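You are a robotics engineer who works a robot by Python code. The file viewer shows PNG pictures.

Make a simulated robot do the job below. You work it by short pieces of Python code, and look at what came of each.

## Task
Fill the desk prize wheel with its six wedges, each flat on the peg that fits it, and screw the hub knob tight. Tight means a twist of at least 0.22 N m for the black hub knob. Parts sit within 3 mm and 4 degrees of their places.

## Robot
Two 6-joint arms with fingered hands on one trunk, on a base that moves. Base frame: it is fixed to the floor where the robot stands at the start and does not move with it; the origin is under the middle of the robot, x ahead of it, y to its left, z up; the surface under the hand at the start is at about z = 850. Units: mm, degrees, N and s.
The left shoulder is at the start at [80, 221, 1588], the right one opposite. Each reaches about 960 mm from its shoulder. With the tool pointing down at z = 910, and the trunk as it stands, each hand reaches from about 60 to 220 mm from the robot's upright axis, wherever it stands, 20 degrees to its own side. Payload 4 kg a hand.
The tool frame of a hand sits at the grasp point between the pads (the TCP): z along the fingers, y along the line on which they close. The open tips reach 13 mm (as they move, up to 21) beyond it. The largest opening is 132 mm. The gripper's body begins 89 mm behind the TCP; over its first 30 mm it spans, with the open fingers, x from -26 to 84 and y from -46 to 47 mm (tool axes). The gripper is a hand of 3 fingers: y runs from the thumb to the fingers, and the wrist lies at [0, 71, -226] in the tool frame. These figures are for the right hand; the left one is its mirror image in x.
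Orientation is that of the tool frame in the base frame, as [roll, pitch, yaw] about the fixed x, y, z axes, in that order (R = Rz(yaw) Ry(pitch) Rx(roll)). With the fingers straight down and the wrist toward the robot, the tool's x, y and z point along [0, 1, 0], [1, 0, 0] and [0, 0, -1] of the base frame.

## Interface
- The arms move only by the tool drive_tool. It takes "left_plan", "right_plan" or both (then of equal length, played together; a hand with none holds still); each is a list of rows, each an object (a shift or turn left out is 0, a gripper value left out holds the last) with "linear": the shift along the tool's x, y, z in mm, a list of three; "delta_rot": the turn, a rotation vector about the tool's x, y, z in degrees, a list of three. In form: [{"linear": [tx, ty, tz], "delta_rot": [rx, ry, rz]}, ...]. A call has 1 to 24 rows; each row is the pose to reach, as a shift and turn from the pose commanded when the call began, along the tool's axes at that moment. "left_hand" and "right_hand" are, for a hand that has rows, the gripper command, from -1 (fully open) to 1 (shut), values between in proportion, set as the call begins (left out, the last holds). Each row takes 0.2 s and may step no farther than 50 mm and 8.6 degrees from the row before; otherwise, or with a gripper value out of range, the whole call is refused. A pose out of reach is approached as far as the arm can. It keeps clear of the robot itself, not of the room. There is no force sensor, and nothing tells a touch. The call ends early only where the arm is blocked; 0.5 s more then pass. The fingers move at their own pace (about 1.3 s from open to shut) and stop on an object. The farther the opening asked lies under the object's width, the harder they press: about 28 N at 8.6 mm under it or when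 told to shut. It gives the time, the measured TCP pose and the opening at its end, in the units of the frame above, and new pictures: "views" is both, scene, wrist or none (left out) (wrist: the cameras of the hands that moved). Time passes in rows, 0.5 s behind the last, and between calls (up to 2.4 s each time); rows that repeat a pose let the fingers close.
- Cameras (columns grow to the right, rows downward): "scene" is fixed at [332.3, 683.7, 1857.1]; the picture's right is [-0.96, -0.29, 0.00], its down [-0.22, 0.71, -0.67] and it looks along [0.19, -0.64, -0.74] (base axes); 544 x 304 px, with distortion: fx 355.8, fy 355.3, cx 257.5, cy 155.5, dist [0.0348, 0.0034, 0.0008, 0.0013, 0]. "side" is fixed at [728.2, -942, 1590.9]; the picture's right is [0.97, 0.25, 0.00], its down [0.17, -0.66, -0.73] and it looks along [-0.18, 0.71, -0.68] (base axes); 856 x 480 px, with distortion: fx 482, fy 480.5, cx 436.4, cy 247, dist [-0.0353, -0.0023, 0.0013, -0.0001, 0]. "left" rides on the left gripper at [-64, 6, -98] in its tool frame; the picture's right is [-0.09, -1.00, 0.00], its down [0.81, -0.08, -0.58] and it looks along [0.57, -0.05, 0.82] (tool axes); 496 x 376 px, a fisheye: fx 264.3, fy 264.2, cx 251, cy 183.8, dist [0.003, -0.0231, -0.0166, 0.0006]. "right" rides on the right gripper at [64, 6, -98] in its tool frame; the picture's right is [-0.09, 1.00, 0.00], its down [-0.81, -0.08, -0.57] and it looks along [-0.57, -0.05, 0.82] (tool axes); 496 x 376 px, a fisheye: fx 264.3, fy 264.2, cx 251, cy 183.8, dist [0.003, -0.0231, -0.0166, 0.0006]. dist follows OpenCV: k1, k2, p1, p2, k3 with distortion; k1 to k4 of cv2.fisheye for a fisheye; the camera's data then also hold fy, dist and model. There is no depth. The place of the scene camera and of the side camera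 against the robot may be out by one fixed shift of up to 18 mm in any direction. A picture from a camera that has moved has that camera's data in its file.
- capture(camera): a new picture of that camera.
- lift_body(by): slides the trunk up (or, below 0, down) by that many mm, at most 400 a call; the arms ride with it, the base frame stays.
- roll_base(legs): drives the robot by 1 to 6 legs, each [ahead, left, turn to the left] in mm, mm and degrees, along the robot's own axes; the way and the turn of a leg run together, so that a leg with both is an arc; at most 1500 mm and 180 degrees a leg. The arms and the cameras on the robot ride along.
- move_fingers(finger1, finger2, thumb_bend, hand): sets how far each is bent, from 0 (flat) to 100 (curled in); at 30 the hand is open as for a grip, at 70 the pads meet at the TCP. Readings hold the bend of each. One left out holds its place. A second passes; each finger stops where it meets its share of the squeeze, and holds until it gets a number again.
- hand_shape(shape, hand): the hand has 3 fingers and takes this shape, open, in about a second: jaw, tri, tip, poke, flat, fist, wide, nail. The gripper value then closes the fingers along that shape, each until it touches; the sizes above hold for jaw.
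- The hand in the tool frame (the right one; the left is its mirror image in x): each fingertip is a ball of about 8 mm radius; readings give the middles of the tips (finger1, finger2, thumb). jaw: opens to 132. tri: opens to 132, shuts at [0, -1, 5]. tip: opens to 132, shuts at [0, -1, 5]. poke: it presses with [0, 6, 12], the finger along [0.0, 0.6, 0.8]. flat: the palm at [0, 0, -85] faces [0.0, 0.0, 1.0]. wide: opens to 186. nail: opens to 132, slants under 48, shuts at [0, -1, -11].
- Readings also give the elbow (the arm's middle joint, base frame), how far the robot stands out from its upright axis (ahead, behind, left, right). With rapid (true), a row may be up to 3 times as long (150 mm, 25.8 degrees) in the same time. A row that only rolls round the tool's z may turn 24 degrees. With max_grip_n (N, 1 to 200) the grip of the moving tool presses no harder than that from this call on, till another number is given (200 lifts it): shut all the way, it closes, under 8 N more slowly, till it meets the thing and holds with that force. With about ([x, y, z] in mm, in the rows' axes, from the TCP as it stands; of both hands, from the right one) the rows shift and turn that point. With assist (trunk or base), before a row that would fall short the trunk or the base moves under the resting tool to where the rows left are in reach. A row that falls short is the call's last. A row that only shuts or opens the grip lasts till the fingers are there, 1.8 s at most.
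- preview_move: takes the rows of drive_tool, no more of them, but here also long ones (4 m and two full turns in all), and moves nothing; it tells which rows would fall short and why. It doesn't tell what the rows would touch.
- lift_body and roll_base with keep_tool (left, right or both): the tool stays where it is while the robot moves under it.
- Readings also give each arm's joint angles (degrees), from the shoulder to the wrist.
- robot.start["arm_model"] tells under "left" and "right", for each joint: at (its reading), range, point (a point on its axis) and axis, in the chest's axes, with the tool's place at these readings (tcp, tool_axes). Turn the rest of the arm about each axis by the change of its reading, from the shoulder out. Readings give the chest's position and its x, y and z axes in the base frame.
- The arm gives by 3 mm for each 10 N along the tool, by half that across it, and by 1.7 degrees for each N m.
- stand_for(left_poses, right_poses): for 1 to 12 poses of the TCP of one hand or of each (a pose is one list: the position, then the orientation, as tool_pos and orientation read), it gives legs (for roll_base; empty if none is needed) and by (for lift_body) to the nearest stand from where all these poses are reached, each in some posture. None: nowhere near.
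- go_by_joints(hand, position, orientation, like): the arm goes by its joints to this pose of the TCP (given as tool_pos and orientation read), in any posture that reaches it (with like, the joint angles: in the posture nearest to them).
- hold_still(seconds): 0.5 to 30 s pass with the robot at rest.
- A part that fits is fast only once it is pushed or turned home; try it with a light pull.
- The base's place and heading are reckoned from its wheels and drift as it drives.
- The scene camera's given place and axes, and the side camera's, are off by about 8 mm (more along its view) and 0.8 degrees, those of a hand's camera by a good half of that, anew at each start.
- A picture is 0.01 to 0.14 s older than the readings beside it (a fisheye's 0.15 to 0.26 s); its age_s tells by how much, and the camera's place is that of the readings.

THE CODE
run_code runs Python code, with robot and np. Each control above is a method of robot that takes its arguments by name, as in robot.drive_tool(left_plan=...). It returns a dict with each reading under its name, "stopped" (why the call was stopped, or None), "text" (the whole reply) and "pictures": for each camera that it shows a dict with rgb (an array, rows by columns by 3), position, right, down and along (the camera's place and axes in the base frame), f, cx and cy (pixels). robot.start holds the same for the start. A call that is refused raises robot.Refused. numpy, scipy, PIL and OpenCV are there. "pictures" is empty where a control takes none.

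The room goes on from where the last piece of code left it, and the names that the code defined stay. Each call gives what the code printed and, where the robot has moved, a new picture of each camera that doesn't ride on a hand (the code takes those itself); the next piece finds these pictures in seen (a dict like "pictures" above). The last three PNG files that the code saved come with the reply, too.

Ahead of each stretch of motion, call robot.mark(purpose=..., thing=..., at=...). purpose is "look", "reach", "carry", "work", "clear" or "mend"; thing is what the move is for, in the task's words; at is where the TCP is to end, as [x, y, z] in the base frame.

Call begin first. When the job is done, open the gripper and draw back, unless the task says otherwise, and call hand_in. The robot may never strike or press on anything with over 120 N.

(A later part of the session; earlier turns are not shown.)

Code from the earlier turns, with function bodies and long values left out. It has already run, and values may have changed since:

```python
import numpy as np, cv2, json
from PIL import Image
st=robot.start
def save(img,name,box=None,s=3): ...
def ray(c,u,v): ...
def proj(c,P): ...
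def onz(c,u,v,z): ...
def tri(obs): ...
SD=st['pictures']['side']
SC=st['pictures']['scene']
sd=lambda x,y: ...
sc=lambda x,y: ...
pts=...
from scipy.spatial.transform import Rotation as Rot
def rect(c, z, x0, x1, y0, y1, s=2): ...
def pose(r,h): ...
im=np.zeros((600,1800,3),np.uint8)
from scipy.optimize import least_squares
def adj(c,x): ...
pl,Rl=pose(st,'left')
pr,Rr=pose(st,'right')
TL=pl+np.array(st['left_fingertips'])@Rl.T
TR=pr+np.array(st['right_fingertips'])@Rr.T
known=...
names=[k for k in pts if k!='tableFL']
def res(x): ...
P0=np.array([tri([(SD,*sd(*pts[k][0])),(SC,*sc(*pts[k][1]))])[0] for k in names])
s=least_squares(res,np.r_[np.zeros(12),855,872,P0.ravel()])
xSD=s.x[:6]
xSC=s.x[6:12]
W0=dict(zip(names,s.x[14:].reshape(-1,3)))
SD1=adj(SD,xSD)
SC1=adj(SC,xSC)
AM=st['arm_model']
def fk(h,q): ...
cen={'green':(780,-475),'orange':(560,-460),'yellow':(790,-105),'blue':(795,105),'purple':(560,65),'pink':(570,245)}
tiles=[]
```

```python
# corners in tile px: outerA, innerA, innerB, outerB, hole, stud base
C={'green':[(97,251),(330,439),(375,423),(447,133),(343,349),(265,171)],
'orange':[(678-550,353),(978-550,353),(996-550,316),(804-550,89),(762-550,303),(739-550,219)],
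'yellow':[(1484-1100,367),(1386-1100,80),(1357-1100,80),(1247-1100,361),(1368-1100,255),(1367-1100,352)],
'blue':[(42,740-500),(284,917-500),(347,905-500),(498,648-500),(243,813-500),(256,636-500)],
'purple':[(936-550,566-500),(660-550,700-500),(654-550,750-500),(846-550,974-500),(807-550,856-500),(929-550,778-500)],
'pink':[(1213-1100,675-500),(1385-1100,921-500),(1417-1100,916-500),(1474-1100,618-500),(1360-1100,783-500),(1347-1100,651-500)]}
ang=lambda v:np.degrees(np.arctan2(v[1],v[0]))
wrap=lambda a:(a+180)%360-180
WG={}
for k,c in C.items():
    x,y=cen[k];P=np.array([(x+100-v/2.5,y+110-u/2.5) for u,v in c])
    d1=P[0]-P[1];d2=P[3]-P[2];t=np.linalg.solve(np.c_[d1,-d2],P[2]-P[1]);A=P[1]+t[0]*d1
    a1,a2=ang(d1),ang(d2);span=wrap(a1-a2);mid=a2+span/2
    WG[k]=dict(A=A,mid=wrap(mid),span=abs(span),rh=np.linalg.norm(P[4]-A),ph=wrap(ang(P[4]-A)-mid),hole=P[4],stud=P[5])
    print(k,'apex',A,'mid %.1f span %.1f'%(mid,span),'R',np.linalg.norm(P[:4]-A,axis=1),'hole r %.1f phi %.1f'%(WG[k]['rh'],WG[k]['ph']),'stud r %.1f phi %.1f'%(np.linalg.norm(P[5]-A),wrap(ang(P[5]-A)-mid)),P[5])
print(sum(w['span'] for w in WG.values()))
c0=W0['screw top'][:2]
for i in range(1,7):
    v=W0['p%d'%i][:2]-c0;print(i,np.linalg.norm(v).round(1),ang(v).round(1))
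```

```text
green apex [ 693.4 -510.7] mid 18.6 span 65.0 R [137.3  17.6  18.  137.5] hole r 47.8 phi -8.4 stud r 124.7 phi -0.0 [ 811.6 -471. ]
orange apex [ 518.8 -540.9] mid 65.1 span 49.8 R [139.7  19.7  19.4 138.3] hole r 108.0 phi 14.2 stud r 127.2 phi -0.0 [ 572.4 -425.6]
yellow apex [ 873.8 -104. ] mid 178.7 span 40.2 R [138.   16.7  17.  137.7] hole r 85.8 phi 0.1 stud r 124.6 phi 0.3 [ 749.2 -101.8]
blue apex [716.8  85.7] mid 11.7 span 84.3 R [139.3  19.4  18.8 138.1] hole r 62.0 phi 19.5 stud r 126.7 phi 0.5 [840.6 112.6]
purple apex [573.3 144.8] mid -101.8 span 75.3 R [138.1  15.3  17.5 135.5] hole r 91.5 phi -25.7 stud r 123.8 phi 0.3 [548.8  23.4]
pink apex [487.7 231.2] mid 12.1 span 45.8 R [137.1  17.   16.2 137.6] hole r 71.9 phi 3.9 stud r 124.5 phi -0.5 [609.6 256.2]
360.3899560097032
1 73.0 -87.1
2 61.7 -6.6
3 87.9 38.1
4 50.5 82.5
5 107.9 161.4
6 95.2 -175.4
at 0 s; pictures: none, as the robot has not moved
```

```python
def Rdown(psi):
    # tool pointing down, tool y at azimuth psi
    a=np.radians(psi);y=np.array([np.cos(a),np.sin(a),0]);z=np.array([0,0,-1.]);return np.c_[np.cross(y,z),y,z]
def rod(a,th):
    K=np.array([[0,-a[2],a[1]],[a[2],0,-a[0]],[-a[1],a[0],0]]);return np.eye(3)+np.sin(th)*K+(1-np.cos(th))*K@K
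AX={h:[np.array(a)/max(np.linalg.norm(a),1e-9) for a in AM[h]['axis']] for h in AM}
PT={h:np.array(AM[h]['point']) for h in AM}
J6=[0,1,3,4,5,6]
def fkj(h,q):
    m=AM[h];R=np.eye(3);t=np.zeros(3);ps=[];ax=[]
    for i in J6:
        a=AX[h][i];p=PT[h][i];ps.append(R@p+t);ax.append(R@a)
        Ri=rod(a,np.radians(q[i]-m['at'][i]));t=t+R@(p-Ri@p);R=R@Ri
    P=R@np.array(m['tcp'])+t;ps=np.array(ps);ax=np.array(ax)
    return P,R@np.array(m['tool_axes']).T,np.vstack([np.cross(ax,P-ps).T,ax.T*300]),ps
def ik(h,P,R,q0,chest):
    q=np.array(q0,float);P=np.array(P)-chest
    for it in range(40):
        p,r,J,ps=fkj(h,q);e=np.r_[P-p,300*Rot.from_matrix(R@r.T).as_rotvec()]
        if np.linalg.norm(e)<.3: break
        dq=J.T@np.linalg.solve(J@J.T+25*np.eye(6),e);dq*=min(1,.4/np.abs(dq).max())
        q[J6]+=np.degrees(dq)
    rg=np.array(AM[h]['range']);mg=np.minimum(q-rg[:,0],rg[:,1]-q)[J6]
    return q,np.linalg.norm(e),mg.min(),ps+chest
def yawmap(h,P,chest,step=10):
    out={}
    sh=chest+PT[h][1];az=ang(np.array(P)-sh)
    q0=np.array(AM[h]['at']);q0[0]=az if h=='left' else -az;q0[4]=0;q0[6]=0
    a0=int(round(az/step)*step)
    for sg in(1,-1):
        q=q0.copy()
        for d in range(0,200,step):
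            psi=a0+sg*d
            qn,e,m,ps=ik(h,P,Rdown(psi),q,chest)
            if e<1: q=qn
            out[psi]=(e<1 and m>3 and qn[3]>12,qn)
    return out
def runs(o):
    ks=sorted(o);r=[];s=None
    for k in ks+[None]:
        ok=k is not None and o[k][0]
        if ok and s is None:s=k
        if not ok and s is not None:r.append((s,last));s=None
        last=k
    return r
TM={'yellow':37.5,'green':90,'orange':147.5,'purple':210,'pink':270,'blue':335}
TP={k:c0+127*np.array([np.cos(np.radians(a)),np.sin(np.radians(a))]) for k,a in TM.items()}
import time;t0=time.time()
for drop in(0,150,300):
    ch=np.array([4.4,.6,1587.2-drop]);print('drop',drop)
    for h in('right','left'):
        for k in TM:
            print(' ',h,k,'turn %.0f'%wrap(TM[k]-WG[k]['mid']),'pick',runs(yawmap(h,[*WG[k]['stud'],875],ch)),'place',runs(yawmap(h,[*TP[k],905],ch)))
        print(' ',h,'knob',runs(yawmap(h,[377,60,880],ch)),runs(yawmap(h,[*c0,920],ch)))
print(time.time()-t0)
```

```text
drop 0
  right yellow turn -141 pick [] place [(-160, -70), (90, 180)]
  right green turn 71 pick [] place [(-150, 190)]
  right orange turn 82 pick [(-190, -120), (80, 150)] place [(-150, -40), (70, 190)]
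  right purple turn -48 pick [(-140, -70), (120, 200)] place [(-170, -60), (50, 160)]
  right pink turn -102 pick [] place [(-180, -50), (20, 160)]
  right blue turn -37 pick [] place [(80, 170)]
  right knob [(-130, 210)] [(-160, -40), (50, 170)]
  left yellow turn -141 pick [] place [(-200, -190), (120, 140)]
  left green turn 71 pick [] place [(-200, -90), (20, 140)]
  left orange turn 82 pick [] place [(-220, 120)]
  left purple turn -48 pick [(-190, -100), (60, 150)] place [(-230, -160), (50, 110)]
  left pink turn -102 pick [(-170, -90), (100, 170)] place []
  left blue turn -37 pick [] place []
  left knob [(-200, -70), (10, 140)] [(-210, -160), (70, 120)]
drop 150
  right yellow turn -141 pick [(-160, -120), (140, 180)] place [(-150, -60), (90, 180)]
  right green turn 71 pick [] place [(-150, -70), (110, 190)]
  right orange turn 82 pick [(-190, -90), (40, 140)] place [(-150, -80), (110, 180)]
  right purple turn -48 pick [(-140, -40), (90, 190)] place [(-170, -100), (90, 160)]
  right pink turn -102 pick [] place [(-180, -100), (80, 150)]
  right blue turn -37 pick [] place [(-170, -80), (70, 160)]
  right knob [(-120, -40), (130, 210)] [(-160, -90), (100, 170)]
  left yellow turn -141 pick [] place [(-200, -100), (40, 130)]
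  left green turn 71 pick [] place [(-200, -110), (50, 130)]
  left orange turn 82 pick [] place [(-210, -130), (40, 120)]
  left purple turn -48 pick [(-190, -90), (50, 140)] place [(-220, -120), (10, 110)]
  left pink turn -102 pick [(-160, -60), (70, 170)] place [(-220, -170), (70, 120)]
  left blue turn -37 pick [] place [(-210, -190), (110, 130)]
  left knob [(-200, -120), (60, 140)] [(-210, -110), (20, 120)]
drop 300
  right yellow turn -141 pick [(-160, -70), (90, 180)] place [(-150, -90), (120, 170)]
  right green turn 71 pick [] place [(-140, -100), (140, 180)]
  right orange turn 82 pick [(-190, -120), (80, 140)] place [(-140, -110), (150, 180)]
  right purple turn -48 pick [(-140, -70), (130, 190)] place [(-160, -140), (120, 150)]
  right pink turn -102 pick [(-120, -70), (150, 210)] place [(-170, -130), (110, 150)]
  right blue turn -37 pick [] place [(-170, -110), (100, 160)]
  right knob [(-120, -70), (160, 210)] [(-160, -120), (130, 170)]
  left yellow turn -141 pick [(-190, -160), (110, 140)] place [(-200, -120), (60, 130)]
  left green turn 71 pick [] place [(-200, -140), (80, 130)]
  left orange turn 82 pick [] place [(-210, -160), (70, 120)]
  left purple turn -48 pick [(-190, -130), (80, 140)] place [(-220, -160), (40, 110)]
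  left pink turn -102 pick [(-160, -100), (100, 170)] place [(-220, -130), (30, 110)]
  left blue turn -37 pick [] place [(-210, -140), (60, 120)]
  left knob [(-190, -150), (90, 130)] [(-210, -140), (60, 120)]
22.716394901275635
at 0 s; pictures: none, as the robot has not moved
```

```python
for drop in(0,60,120,200):
    ch=np.array([4.4,.6,1587.2-drop]);print('drop',drop)
    for d in range(200,760,50):
        print('  ',d,runs(yawmap('right',[80+d,-220,875],ch,5)),'   |   ',runs(yawmap('right',[80+d,-220,935],ch,5)))
save(SC['rgb'],'a.png',(330,0,544,304),4)
save(SD['rgb'],'b.png',(60,0,400,480),2.5)
```

```text
drop 0
   200 [(-175, -40), (40, 175)]    |    [(-175, -65), (65, 175)]
   250 [(-175, -40), (40, 175)]    |    [(-170, -65), (65, 170)]
   300 [(-170, -40), (40, 170)]    |    [(-170, -65), (65, 170)]
   350 [(-170, -35), (35, 170)]    |    [(-170, -60), (60, 170)]
   400 [(-170, 170)]    |    [(-170, -55), (55, 170)]
   450 [(-170, 170)]    |    [(-170, -45), (45, 170)]
   500 [(-170, -70), (70, 170)]    |    [(-170, 170)]
   550 []    |    [(-170, -70), (70, 170)]
   600 [(-175, -165), (165, 175)]    |    [(-170, -110), (110, 170)]
   650 []    |    [(-165, -165), (165, 165)]
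   700 []    |    []
   750 []    |    []
drop 60
   200 [(-175, -65), (65, 175)]    |    [(-170, -80), (80, 170)]
   250 [(-170, -65), (65, 170)]    |    [(-170, -80), (80, 170)]
   300 [(-170, -65), (65, 170)]    |    [(-170, -80), (80, 170)]
   350 [(-170, -60), (60, 170)]    |    [(-170, -80), (80, 170)]
   400 [(-170, -55), (55, 170)]    |    [(-170, -75), (75, 170)]
   450 [(-170, -45), (45, 170)]    |    [(-170, -70), (70, 170)]
   500 [(-170, 170)]    |    [(-170, -60), (60, 170)]
   550 [(-170, -70), (70, 170)]    |    [(-170, 170)]
   600 [(-170, -110), (110, 170)]    |    [(-170, -80), (75, 170)]
   650 [(-165, -165), (165, 165)]    |    [(-170, -120), (120, 170)]
   700 []    |    []
   750 []    |    []
drop 120
   200 [(-170, -80), (80, 170)]    |    [(-170, -95), (95, 170)]
   250 [(-170, -80), (80, 170)]    |    [(-170, -95), (95, 170)]
   300 [(-170, -80), (80, 170)]    |    [(-170, -95), (95, 170)]
   350 [(-170, -80), (80, 170)]    |    [(-170, -90), (90, 170)]
   400 [(-170, -75), (75, 170)]    |    [(-170, -90), (90, 170)]
   450 [(-170, -70), (70, 170)]    |    [(-170, -85), (85, 170)]
   500 [(-170, -60), (60, 170)]    |    [(-170, -80), (80, 170)]
   550 [(-170, 170)]    |    [(-170, -70), (70, 170)]
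   600 [(-170, -80), (75, 170)]    |    [(-170, -45), (45, 170)]
   650 [(-170, -120), (120, 170)]    |    [(90, 170)]
   700 []    |    []
   750 []    |    []
drop 200
   200 [(-170, -100), (100, 170)]    |    []
   250 [(-170, -100), (100, 170)]    |    [(-150, -110), (110, 150)]
   300 [(-170, -95), (95, 170)]    |    [(-170, -110), (110, 170)]
   350 [(-170, -95), (95, 170)]    |    [(-165, -105), (105, 165)]
   400 [(-170, -90), (90, 170)]    |    [(-165, -105), (105, 165)]
   450 [(-170, -90), (90, 170)]    |    [(-165, -100), (100, 165)]
   500 [(-170, -85), (85, 170)]    |    [(-165, -95), (95, 165)]
   550 [(-170, -75), (75, 170)]    |    [(-165, -90), (90, 165)]
   600 [(-30, -30), (30, 30)]    |    [(-165, -75), (75, 165)]
   650 []    |    [(-170, -65), (65, 170)]
   700 []    |    [(-105, -105), (105, 105)]
   750 []    |    [(-170, -160), (160, 170)]
at 0 s; pictures: a.png, b.png
```

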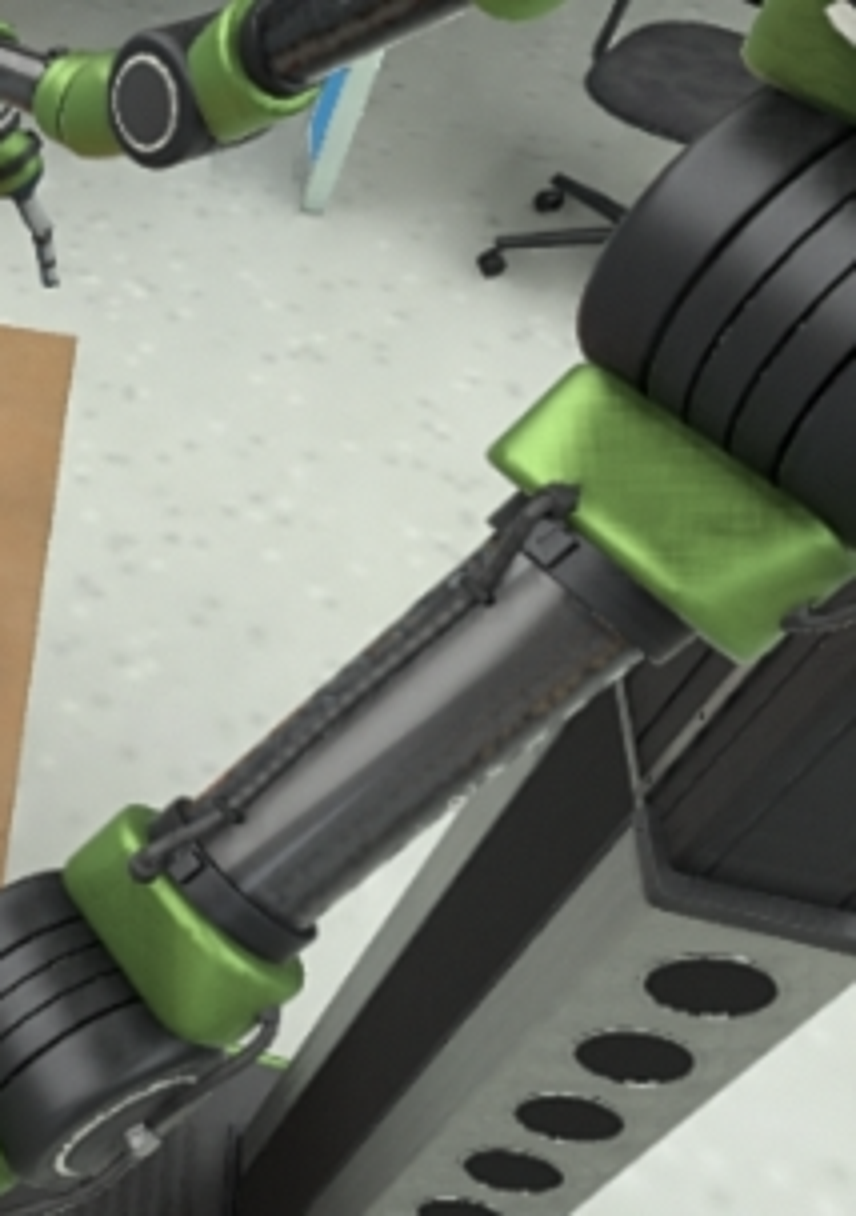

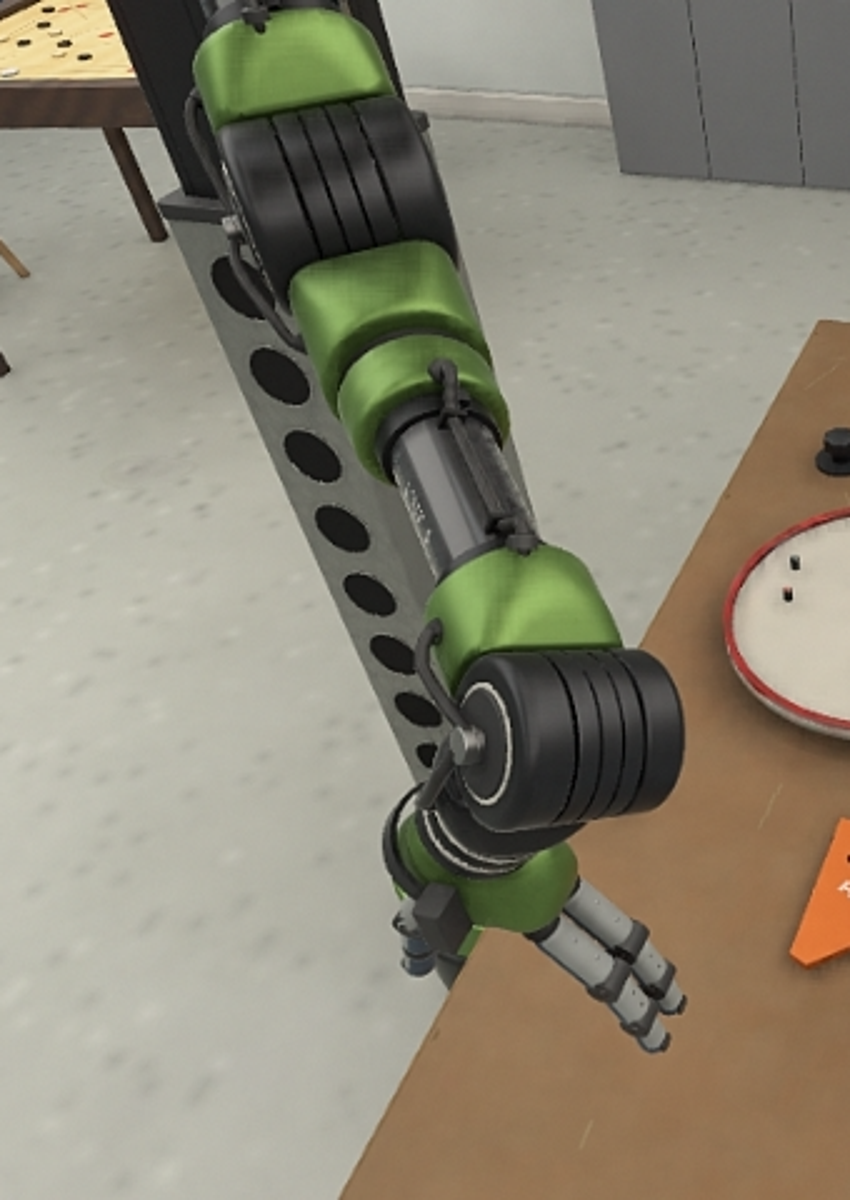

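```python
def hline(c,u,v):
    o,d=ray(c,u,v);return o,d
print('scene')
for nm,(x,y) in {'sil1':(530,745),'sil2':(340,990),'darkL1':(560,740),'darkL2':(250,1150),'darkR1':(610,860),'darkR2':(320,1200),'e3':(640,900),'e4':(400,1200),'back1':(850,985),'back2':(575,1210),'housing fl':(650,890),'housing bl':(855,940),'housing fr':(620,680),'basefront':(280,1062),'bf2':(230,1052)}.items():
    o,d=hline(SC1,330+x/4,y/4);print(nm,'az %.1f'%ang(d),[ (o+d*(yy-o[1])/d[1]).round(0) for yy in(100,0,-100)])
print('side')
for nm,(x,y) in {'back1':(175,230),'back2':(410,780),'front1':(490,380),'front2':(530,500),'housing':(162,205),'housing f':(428,122),'mid':(405,600),'mid2':(435,700),'base':(455,985)}.items():
    o,d=hline(SD1,60+x/2.5,y/2.5);print(nm,'az %.1f'%ang(d),[ (o+d*(yy-o[1])/d[1]).round(0) for yy in(100,0,-100)])
def eul(R): return list(Rot.from_matrix(R).as_euler('xyz',degrees=True))
for P in ([840,113,875],[900,113,875],[1000,113,875],[1100,113,875]):
    print(P,robot.stand_for(left_poses=[P+eul(Rdown(130))],right_poses=[[P[0]-30,-471,875]+eul(Rdown(-130))])['text'])
save(SC['rgb'],'a.png',(200,200,544,304),4)
```

```text
scene
sil1 az -116.4 [array([  32.,  100., 1234.]), array([ -17.,    0., 1127.]), array([ -67., -100., 1020.])]
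sil2 az -115.7 [array([ 41., 100., 950.]), array([ -7.,   0., 794.]), array([ -55., -100.,  638.])]
darkL1 az -117.3 [array([  21.,  100., 1243.]), array([ -30.,    0., 1137.]), array([ -82., -100., 1031.])]
darkL2 az -116.7 [array([ 28., 100., 680.]), array([-22.,  -0., 478.]), array([ -73., -100.,  276.])]
darkR1 az -121.9 [array([ -41.,  100., 1154.]), array([-103.,    0., 1033.]), array([-165., -100.,  912.])]
darkR2 az -122.0 [array([-43., 100., 628.]), array([-105.,    0.,  416.]), array([-167., -100.,  205.])]
e3 az -123.8 [array([ -69.,  100., 1125.]), array([-136.,    0.,  999.]), array([-203., -100.,  872.])]
e4 az -125.3 [array([-92., 100., 669.]), array([-163.,    0.,  465.]), array([-234., -100.,  261.])]
back1 az -131.3 [array([-191.,  100., 1093.]), array([-279.,    0.,  961.]), array([-367., -100.,  830.])]
back2 az -131.5 [array([-194.,  100.,  736.]), array([-282.,    0.,  543.]), array([-370., -100.,  350.])]
housing fl az -123.9 [array([ -69.,  100., 1136.]), array([-137.,    0., 1012.]), array([-204., -100.,  888.])]
housing bl az -130.3 [array([-172.,  100., 1134.]), array([-257.,    0., 1010.]), array([-341., -100.,  886.])]
housing fr az -117.7 [array([  15.,  100., 1296.]), array([ -38.,    0., 1199.]), array([ -90., -100., 1102.])]
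basefront az -115.2 [array([ 47., 100., 833.]), array([  0.,   0., 657.]), array([ -47., -100.,  481.])]
bf2 az -112.3 [array([ 82., 100., 827.]), array([ 41.,   0., 650.]), array([  -0., -100.,  473.])]
side
back1 az 137.6 [array([-412.,  100., 1013.]), array([-302.,   -0., 1068.]), array([-193., -100., 1123.])]
back2 az 138.1 [array([-430.,  100.,   47.]), array([-319.,    0.,  195.]), array([-207., -100.,  344.])]
front1 az 127.0 [array([-54., 100., 865.]), array([ 21.,   0., 934.]), array([  96., -100., 1004.])]
front2 az 126.7 [array([-46., 100., 694.]), array([ 28.,  -0., 780.]), array([ 103., -100.,  866.])]
housing az 137.7 [array([-415.,  100., 1042.]), array([-305.,   -0., 1095.]), array([-195., -100., 1147.])]
housing f az 126.5 [array([ -42.,  100., 1160.]), array([  32.,    0., 1201.]), array([ 106., -100., 1243.])]
mid az 134.5 [array([-294.,  100.,  476.]), array([-196.,   -0.,  584.]), array([ -98., -100.,  691.])]
mid2 az 135.0 [array([-313.,  100.,  269.]), array([-213.,    0.,  396.]), array([-112., -100.,  523.])]
base az 141.1 [array([-561.,  100., -652.]), array([-437.,    0., -437.]), array([-313., -100., -221.])]
[840, 113, 875] legs: [[225.0, -150.0, 0.0]]
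by: -200.0
[900, 113, 875] legs: [[300.0, -75.0, 0.0]]
by: -200.0
[1000, 113, 875] legs: [[300.0, -150.0, 0.0]]
by: -500.0
[1100, 113, 875] legs: [[300.0, -150.0, 0.0]]
by: -500.0
at 0 s; pictures: scene, side, a.png
```

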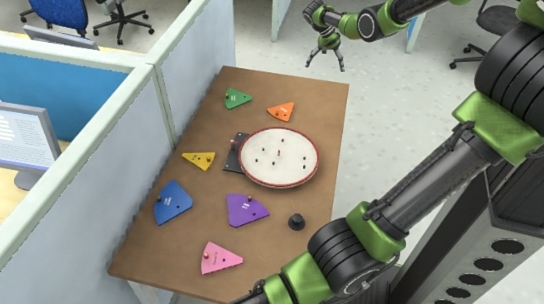

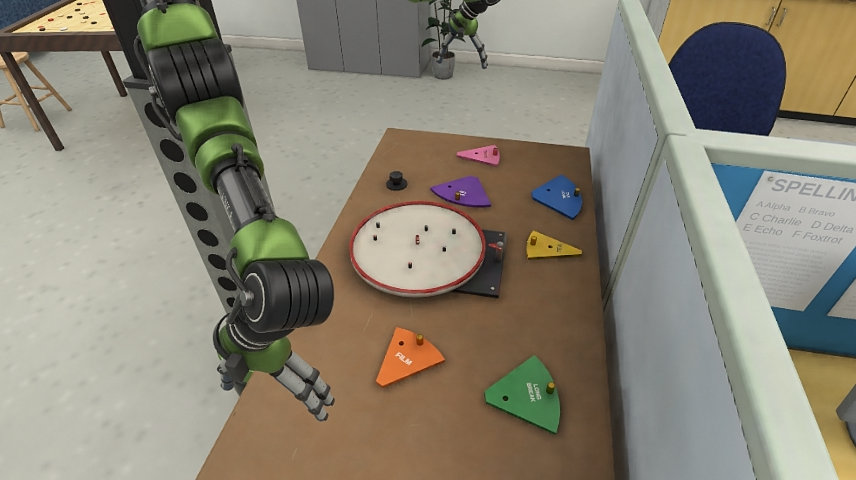

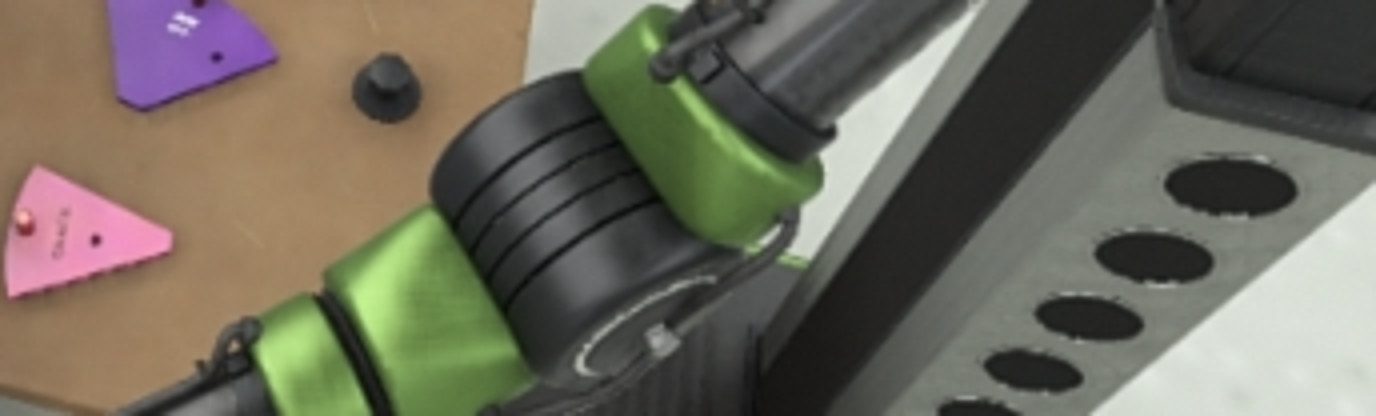

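```python
print(robot.stand_for(left_poses=[[500,1500,1000]+eul(Rdown(130))])['text'])
print(robot.stand_for(left_poses=[[1400,113,1300]+eul(Rdown(130))])['text'])
# partition seam (vertical line) from both cameras
print(tri([(SD1,667.5,135),(SC1,*sc(272,78))]))
for p in[(606,300),(640,205)]: print([ (lambda o,d:o+d*(yy-o[1])/d[1])(*ray(SD1,*p)) for yy in(-170,)])
for p in[(378,490),(325,280)]: print([ (lambda o,d:o+d*(yy-o[1])/d[1])(*ray(SC1,*sc(*p))) for yy in(-170,)])
print('top edge',[onz(SD1,*p,1199) for p in[(618,5),(640,62),(700,235),(760,420)]],[onz(SC1,*p,1199) for p in[(100,122),(30,220),(185,20)]])
PL={'green':('right',114),'orange':('right',105),'blue':('left',-122),'purple':('left',-147),'pink':('left',-90),'yellow':('left',55)}
def seed(h,P,psi,chest):
    az=ang(np.array(P)-chest-PT[h][1]);rel=wrap(psi-az);s=1 if h=='left' else -1
    return np.array([s*az,20,0,65,0,-70,s*rel],float),rel
def chk(h,P,R,psi,chest):
    best=None
    q0,rel=seed(h,P,psi,chest)
    for j5 in(-30,30):
        q0[4]=j5
        q,e,m,ps=ik(h,P,R,q0,chest)
        if best is None or (e>1,-m)<(best[1]>1,-best[2]): best=(q,e,m,rel)
    return best
for bx,by,drop in[(200,-180,50),(230,-180,0),(230,-170,30)]:
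    ch=np.array([bx+5,by,1587.2-drop]);print(bx,by,drop)
    for k,(h,psi) in PL.items():
        T=wrap(TM[k]-WG[k]['mid']);s_=''
        for P,ps in(([*WG[k]['stud'],874],psi),([*WG[k]['stud'],930],psi),([*TP[k],935],psi+T),([*TP[k],897],psi+T)):
            q,e,m,rel=chk(h,P,Rdown(ps),ps,ch);s_+=' | rel %4.0f e%3.0f m%4.0f elb%4.0f j6%5.0f'%(rel,e,m,q[3],q[5])
        print('  %-7s'%k,s_)
```

```text
legs: [[150.0, 975.0, 0.0]]
by: 0.0
legs: None
by: None
(array([ 929.8, -168.7, 1196. ]), [np.float64(1.6900508787276431), np.float64(1.6900508787279176)])
[array([ 926.5, -170. ,  788.3])]
[array([ 926.5, -170. , 1052.2])]
[array([ 927. , -170. ,  804.6])]
[array([ 927.6, -170. , 1025.2])]
top edge [array([ 881.6,  558.7, 1199. ]), array([ 909.4,  141.5, 1199. ]), array([ 941.5, -426.2, 1199. ]), array([ 955. , -676.5, 1199. ])] [array([ 936.1,  121.3, 1199. ]), array([ 900.3,  430.3, 1199. ]), array([ 953.7, -464.9, 1199. ])]
200 -180 50
  green    | rel  122 e  0 m  49 elb  57 j6  -66 | rel  122 e  0 m  41 elb  70 j6  -74 | rel  129 e  0 m  39 elb  99 j6  -76 | rel  129 e  0 m  41 elb  92 j6  -71
  orange   | rel  110 e  0 m  32 elb 100 j6  -83 | rel  110 e  0 m  25 elb 111 j6  -90 | rel  120 e  0 m  26 elb 111 j6  -84 | rel  120 e  0 m  26 elb 105 j6  -79
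  blue     | rel -129 e  0 m  48 elb  50 j6  -58 | rel -129 e  0 m  48 elb  65 j6  -67 | rel -119 e  0 m  33 elb  91 j6  -82 | rel -119 e  0 m  39 elb  84 j6  -76
  purple   | rel -143 e  0 m  40 elb 107 j6  -59 | rel -143 e  0 m  30 elb 117 j6  -66 | rel -126 e  0 m  26 elb 111 j6  -79 | rel -126 e  0 m  26 elb 105 j6  -74
  pink     | rel -123 e  0 m  43 elb  89 j6  -72 | rel -123 e  0 m  36 elb  99 j6  -79 | rel -134 e  0 m  41 elb  98 j6  -73 | rel -134 e  0 m  41 elb  91 j6  -68
  yellow   | rel   72 e  0 m  19 elb  52 j6  -96 | rel   72 e  0 m  10 elb  66 j6 -105 | rel  -61 e  0 m  -3 elb  94 j6 -118 | rel  -61 e  0 m   2 elb  87 j6 -113
230 -180 0
  green    | rel  122 e  0 m  50 elb  52 j6  -60 | rel  122 e  0 m  46 elb  67 j6  -69 | rel  125 e  0 m  37 elb  91 j6  -72 | rel  125 e  0 m  37 elb  84 j6  -67
  orange   | rel  110 e  0 m  39 elb  94 j6  -76 | rel  110 e  0 m  32 elb 105 j6  -83 | rel  114 e  0 m  20 elb 103 j6  -81 | rel  114 e  0 m  20 elb  95 j6  -76
  blue     | rel -130 e  0 m  42 elb  44 j6  -52 | rel -130 e  0 m  53 elb  62 j6  -62 | rel -116 e  0 m  38 elb  85 j6  -77 | rel -116 e  0 m  43 elb  77 j6  -72
  purple   | rel -143 e  0 m  40 elb  99 j6  -52 | rel -143 e  0 m  36 elb 111 j6  -59 | rel -121 e  0 m  20 elb 103 j6  -76 | rel -121 e  0 m  20 elb  95 j6  -71
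  pink     | rel -126 e  0 m  51 elb  82 j6  -64 | rel -126 e  0 m  44 elb  94 j6  -71 | rel -130 e  0 m  37 elb  90 j6  -68 | rel -130 e  0 m  37 elb  83 j6  -63
  yellow   | rel   73 e  0 m  26 elb  46 j6  -89 | rel   73 e  0 m  16 elb  63 j6  -99 | rel  -59 e  0 m   2 elb  89 j6 -113 | rel  -59 e  0 m   8 elb  81 j6 -107
230 -170 30
  green    | rel  123 e  0 m  51 elb  61 j6  -64 | rel  123 e  0 m  43 elb  74 j6  -72 | rel  126 e  0 m  37 elb  98 j6  -76 | rel  126 e  0 m  37 elb  91 j6  -71
  orange   | rel  113 e  0 m  36 elb 100 j6  -79 | rel  113 e  0 m  30 elb 111 j6  -85 | rel  115 e  0 m  20 elb 110 j6  -85 | rel  115 e  0 m  20 elb 103 j6  -80
  blue     | rel -129 e  0 m  53 elb  55 j6  -59 | rel -129 e  0 m  48 elb  69 j6  -67 | rel -115 e  0 m  33 elb  90 j6  -82 | rel -115 e  0 m  38 elb  82 j6  -77
  purple   | rel -140 e  0 m  39 elb 105 j6  -58 | rel -140 e  0 m  31 elb 116 j6  -65 | rel -120 e  0 m  20 elb 107 j6  -80 | rel -120 e  0 m  20 elb 100 j6  -75
  pink     | rel -124 e  0 m  46 elb  90 j6  -69 | rel -124 e  0 m  39 elb 100 j6  -76 | rel -130 e  0 m  36 elb  94 j6  -73 | rel -130 e  0 m  36 elb  87 j6  -68
  yellow   | rel   74 e  0 m  21 elb  56 j6  -94 | rel   74 e  0 m  12 elb  70 j6 -103 | rel  -57 e  0 m  -3 elb  93 j6 -118 | rel  -57 e  0 m   3 elb  86 j6 -112
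at 0 s; pictures: scene, side
```

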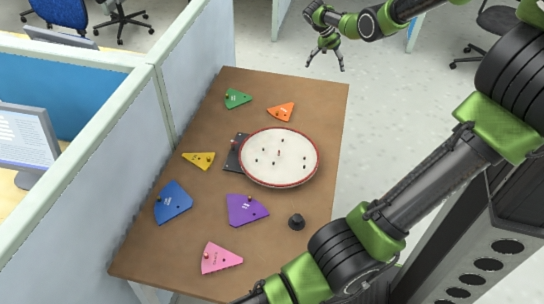

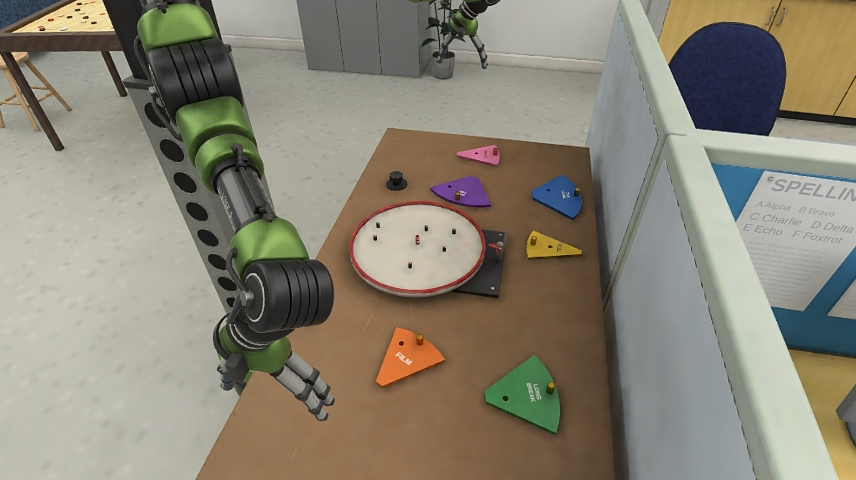

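```python
robot.mark(purpose='reach',thing='wedges and prize wheel',at=[644,-828,985])
r=robot.roll_base(legs=[[220,-180,0]])
print(r['text'])
for k,v in r['pictures'].items(): print(k,v['position'],v['along'])
```

```text
time_s: 2.8
left_tool_pos: [667.0, 409.0, 985.9]
left_orientation: [-179.9, 0.1, 89.9]
left_opening: 131.9
left_shape: jaw
left_bend: [30.0, 30.0, 30.0]
left_fingertips: [[-12.4, 74.5, 4.4], [12.2, 74.6, 4.4], [-0.1, -75.0, 4.3]]
left_joint angles: [40.9, 32.6, 0.0, 50.4, -27.1, -112.9, -44.8]
left_elbow: [482.1, 192.2, 1291.1]
right_tool_pos: [646.0, -831.2, 985.5]
right_orientation: [-179.9, -0.1, 89.9]
right_opening: 132.0
right_shape: jaw
right_bend: [30.0, 30.0, 30.0]
right_fingertips: [[12.3, 74.3, 4.8], [-12.4, 74.0, 5.3], [-0.2, -75.4, 3.5]]
right_joint angles: [46.0, 39.1, 0.0, 39.0, -28.7, -106.1, -47.1]
right_elbow: [488.9, -595.2, 1321.5]
trunk travel left (down, up): [-840.0, 0.0]
robot x, y, heading: [229.1, -185.1, -0.0]
stands out: [580.0, 290.0, 649.0, 702.0]
chest position: [227.5, -183.0, 1588.3]
chest axes: [[1.0, -0.0013, -0.0019], [0.0013, 1.0, -0.0002], [0.0019, 0.0002, 1.0]]
scene [ 332.3  683.7 1857.1] [ 0.2 -0.6 -0.7]
at 3 s; pictures: scene, side
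```

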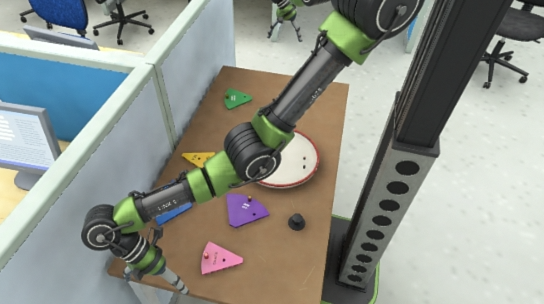

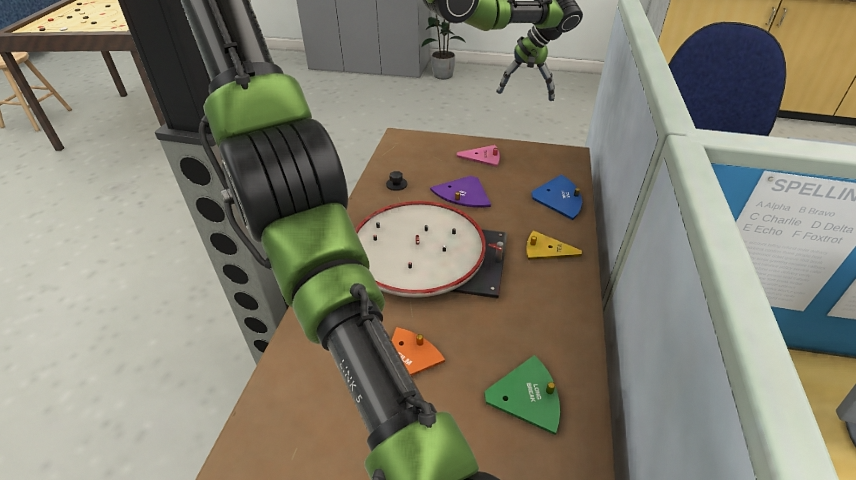

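```python
last=r
CMD={h:pose(r,h) for h in('left','right')}
CMD={h:(CMD[h][0],CMD[h][1]) for h in CMD}
PICS=[]
def psi_of(R): return ang(R[:2,1])
def mkpath(h,way,vmax=40,wmax=8.0,nmin=2,rad=25):
    """way: list of (P,R). Smooth path with rounded corners and eased ends; returns list of (P,R)."""
    Ps=[CMD[h][0]]+[np.array(w[0],float) for w in way];Rs=[CMD[h][1]]+[w[1] for w in way]
    dp=[];dr=[]
    for i in range(len(way)):
        v=Ps[i+1]-Ps[i];rv=Rot.from_matrix(Rs[i+1]@Rs[i].T).as_rotvec()
        vm=way[i][2] if len(way[i])>2 else vmax
        n=max(int(np.ceil(20*max(np.linalg.norm(v)/vm,np.degrees(np.linalg.norm(rv))/wmax))),1)
        for j in range(1,n+1):
            dp.append(Ps[i]+v*j/n);dr.append(Rot.from_rotvec(rv*j/n)*Rot.from_matrix(Rs[i]))
    W=30
    dp=np.array([Ps[0]]*W+dp+[Ps[-1]]*W);qs=np.array([Rot.from_matrix(Rs[0]).as_quat()]*W+[x.as_quat() for x in dr]+[Rot.from_matrix(Rs[-1]).as_quat()]*W)
    for i in range(1,len(qs)):
        if qs[i]@qs[i-1]<0: qs[i]*=-1
    k=np.ones(W)/W
    dp=np.stack([np.convolve(dp[:,i],k,'valid') for i in range(3)],1);qs=np.stack([np.convolve(qs[:,i],k,'valid') for i in range(4)],1)
    n=max(nmin,int(np.ceil((len(dp)-1)/20)))
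    idx=np.round(np.linspace(0,len(dp)-1,n+1)).astype(int)[1:]
    return [(dp[i],Rot.from_quat(qs[i]).as_matrix()) for i in idx]
def rows_of(h,path,base=None):
    p0,R0=base or CMD[h]
    return [{'linear':[float(x) for x in R0.T@(p-p0)],'delta_rot':[float(x) for x in np.degrees(Rot.from_matrix(R0.T@R).as_rotvec())]} for p,R in path]
def ikpath(h,path):
    q=np.array(last[h+'_joint angles'],float);ch=np.array(last['chest position']);out=[]
    for p,R in path:
        q,e,m,ps=ik(h,p,R,q,ch);out.append(np.r_[q[J6],e,m])
    return np.array(out)
def status(r,h):
    p,R=pose(r,h)
    print(h,'pos',p,'psi %.1f'%psi_of(R),'tilt',np.degrees(R[:2,2]),'err',p-CMD[h][0],'open',r[h+'_opening'],'tips',r[h+'_fingertips'],'q',r[h+'_joint angles'],'stop',r['stopped'],'chestz',r['chest position'][2])
def drive(paths,grip={},**kw):
    global last
    n=max(len(p) for p in paths.values())
    paths={h:p+[p[-1]]*(n-len(p)) for h,p in paths.items()}
    for i in range(0,n,24):
        a=dict(kw)
        for h,p in paths.items():
            a[h+'_plan']=rows_of(h,p[i:i+24])
            if h in grip: a[h+'_hand']=grip[h]
        last=robot.drive_tool(**a)
        for h,p in paths.items(): CMD[h]=p[i:i+24][-1]
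        if last['stopped']:
            print('STOPPED',last['text'])
            for h in paths: CMD[h]=pose(last,h)
            break
    for h in paths: status(last,h)
    return last
def prev(h,path):
    return robot.preview_move(**{h+'_plan':rows_of(h,path[:24])})['text']
def snap(h,tag=''):
    r=robot.capture(camera=h);c=r['pictures'][h];c['tag']=tag;c['h']=h;c['pose']=pose(last,h);c['tips']=np.array(last[h+'_fingertips']);PICS.append(c);return c
gv=lambda mm:1-mm/66
path=mkpath('right',[([*WG['orange']['stud'],965],Rdown(105))])
print(len(path));print(ikpath('right',path));print(prev('right',path))
```

```text
15
[[  45.2   36.6   42.7  -29.9 -106.5  -49.5    0.     8.5]
 [  43.1   29.5   54.6  -32.7 -108.2  -56.4    0.2    6.8]
 [  40.4   22.9   64.8  -35.1 -108.2  -63.2    0.1    6.8]
 [  37.7   17.4   72.7  -36.9 -107.3  -68.9    0.     7.7]
 [  34.6   12.1   79.8  -38.3 -105.7  -74.     0.     9.3]
 [  31.4    7.4   85.7  -39.2 -103.9  -78.3    0.    11.1]
 [  27.7    2.8   91.   -39.7 -101.7  -82.2    0.    13.3]
 [  23.8   -1.3   95.4  -40.   -99.5  -85.2    0.    15.5]
 [  19.3   -5.3   99.3  -40.1  -97.2  -87.9    0.    17.8]
 [  14.7   -8.8  102.5  -40.1  -95.1  -90.     0.    19.9]
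 [   9.3  -12.1  105.2  -40.1  -93.   -91.6    0.    22. ]
 [   3.7  -14.9  107.3  -40.   -91.2  -92.7    0.    23.8]
 [  -2.6  -17.3  109.   -39.9  -89.5  -93.5    0.    25.5]
 [  -8.3  -18.9  110.   -39.9  -88.3  -94.     0.    26.7]
 [ -10.5  -19.4  110.3  -39.8  -87.9  -94.1    0.2   27.1]]
every row is in reach
right fingertips at the last pose, as now bent (base frame): [[542.0, -357.0, 960.0], [565.0, -351.0, 960.0], [592.0, -498.0, 961.0]]
at 3 s; pictures: scene, side
```

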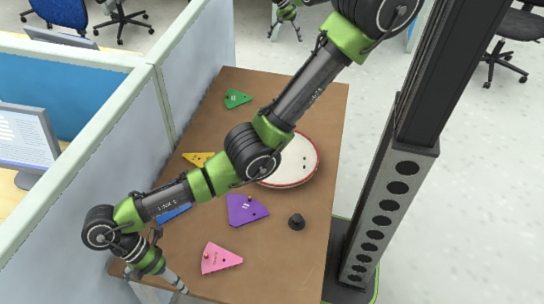

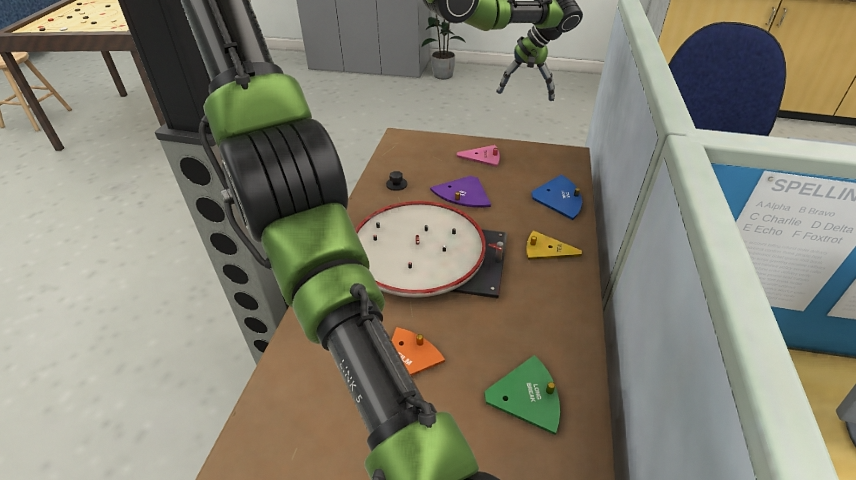

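```python
robot.mark(purpose='reach',thing='orange wedge',at=[572,-426,874])
drive({'right':path},{'right':gv(44)})
c=snap('right','orange_hi');save(c['rgb'],'a.png',None,3)
print(c['position'],c['age_s'])
```

```text
right pos [ 572.7 -425.2  965.6] psi 104.9 tilt [-0.  -0.2] err [0.3 0.4 0.6] open 43.4 tips [[12.1, 28.9, 5.7], [-11.6, 29.5, 5.0], [0.8, -30.4, 3.7]] q [-10.8, -19.5, 0.0, 110.8, -40.1, -88.4, -94.1] stop None chestz 1586.9
[ 510.7 -436.5 1063.4] 0.227
at 7 s; pictures: scene, side, a.png
```

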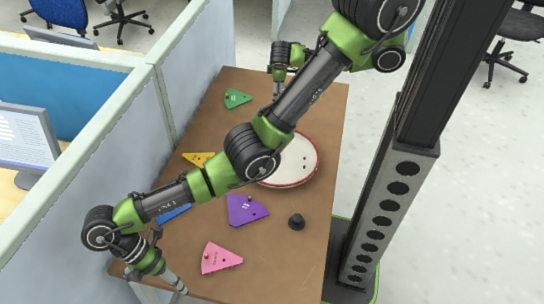

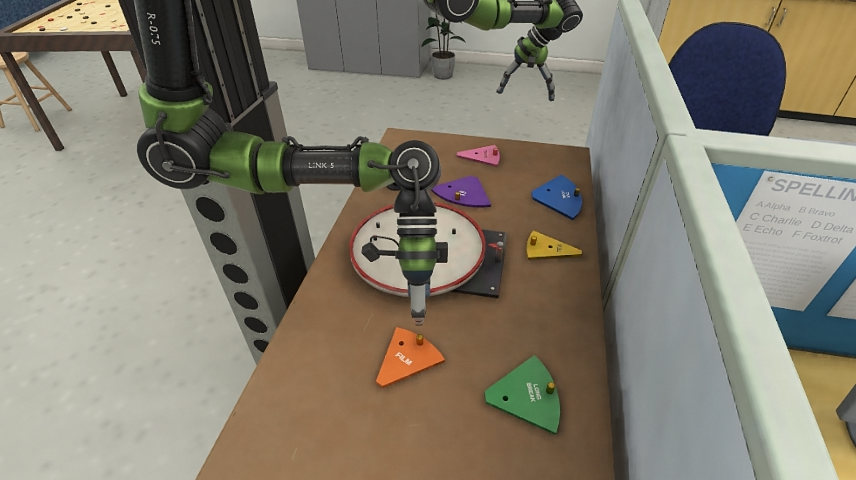

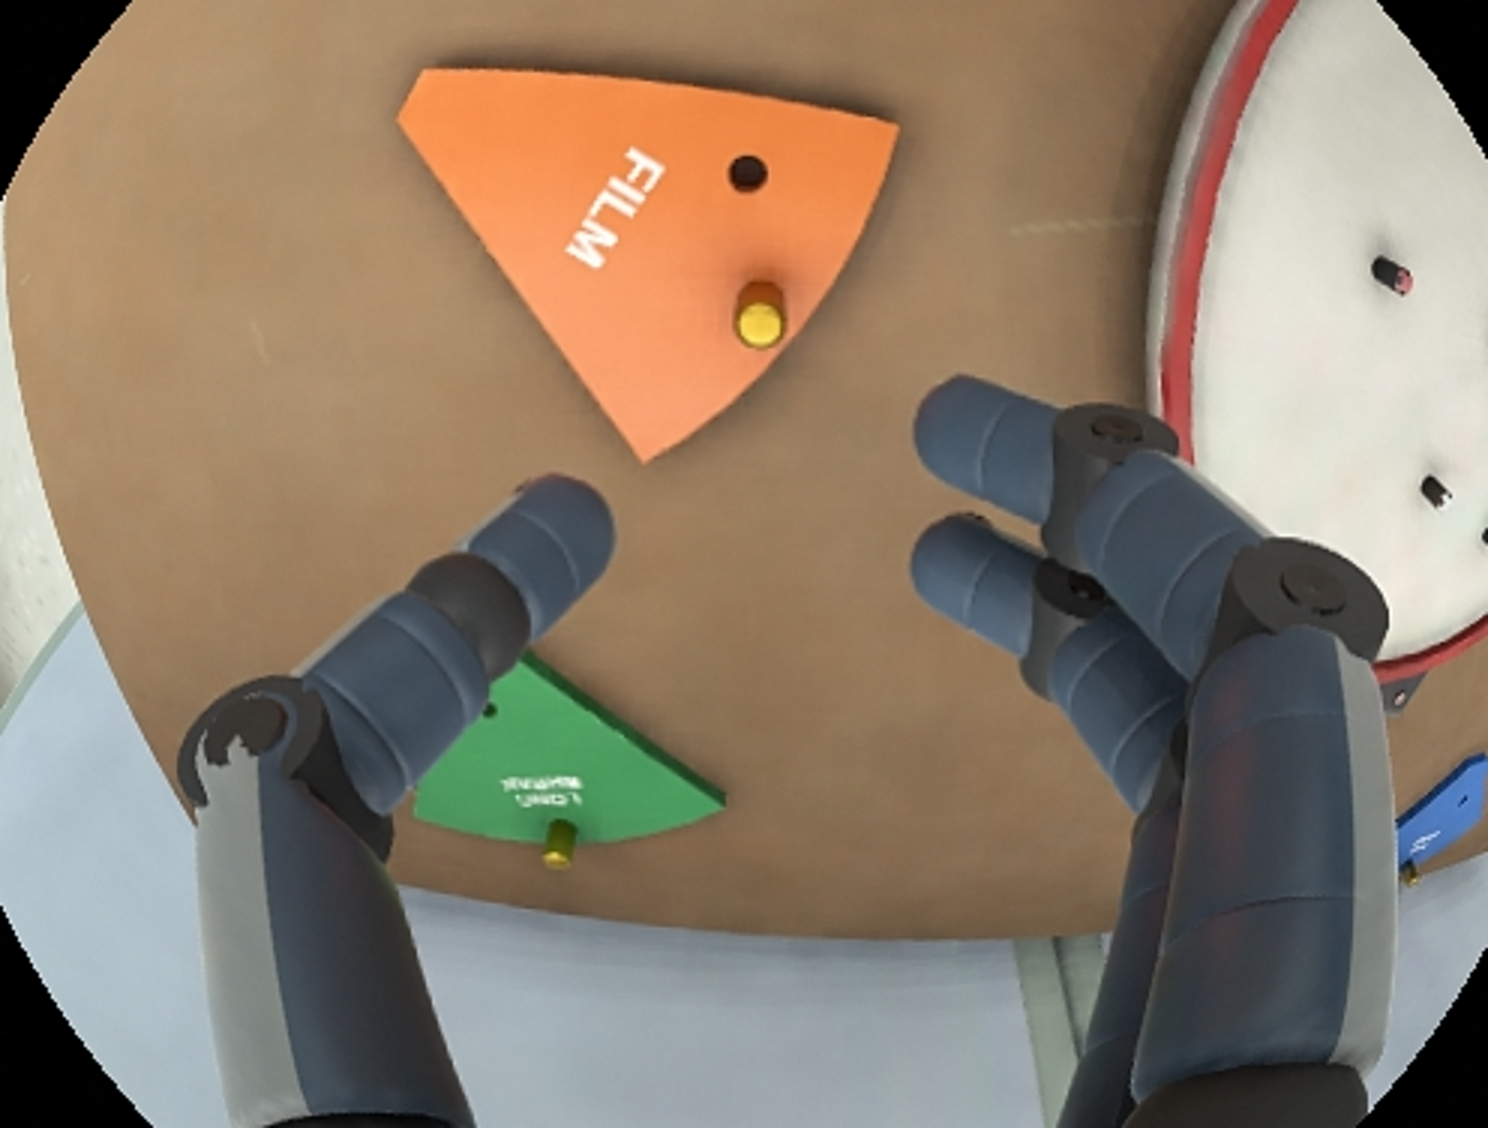

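```python
def overlay(c,ptsets,name,box=None,s=4):
    im=Image.fromarray(c['rgb'])
    box=box or (0,0,im.width,im.height)
    im=np.array(im.crop(box).resize((int((box[2]-box[0])*s),int((box[3]-box[1])*s)),Image.BICUBIC))
    cols=[(255,0,0),(0,255,0),(0,255,255),(255,0,255),(255,255,0),(255,255,255)]
    for i,P in enumerate(ptsets):
        P=np.atleast_2d(P);uv=proj(c,P) if P.shape[1]==3 else P
        for u,v in uv:
            if abs(u)<5000 and abs(v)<5000: cv2.circle(im,(int(round((u+.5-box[0])*s-.5)),int(round((v+.5-box[1])*s-.5))),1,cols[i%6],-1)
    if name: Image.fromarray(im).save(name)
    return im
def ballring(c,P,r,n=40):
    d=P-c['position'];L=np.linalg.norm(d);d=d/L;a=np.cross(d,[0,.3,1]);a/=np.linalg.norm(a);b=np.cross(d,a);t=np.linspace(0,2*np.pi,n,endpoint=False)
    return P-d*r*r/L+r*np.sqrt(1-r*r/L/L)*(np.outer(np.cos(t),a)+np.outer(np.sin(t),b))
p,R=c['pose'];T=p+c['tips']@R.T
print('cam in tool',R.T@(c['position']-p),[ (R.T@c[k]).round(4).tolist() for k in('right','down','along')])
overlay(c,[np.vstack([ballring(c,t,8) for t in T]),T,[W0['orange stud'],W0['orange hole'],W0['green stud'],W0['p1'],W0['p2']]],'a.png',(120,30,400,300),5)
c0_=st['pictures']['right'];T0=TR
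overlay(c0_,[np.vstack([ballring(c0_,t,8) for t in T0]),T0],'b.png',(60,100,460,240),4)
u3=lambda x,y:((x+.5)/3-.5,(y+.5)/3-.5)
print(onz(c,*u3(760,326),876.5),onz(c,*u3(748,173),859))
```

```text
cam in tool [ 63.    4.7 -97.7] [[-0.0933, 0.9956, 0.0012], [-0.8152, -0.0758, -0.5743], [-0.5717, -0.0546, 0.8187]]
[ 572.6 -425.5  876.5] [ 537.7 -434.5  859. ]
at 7 s; pictures: a.png, b.png
```

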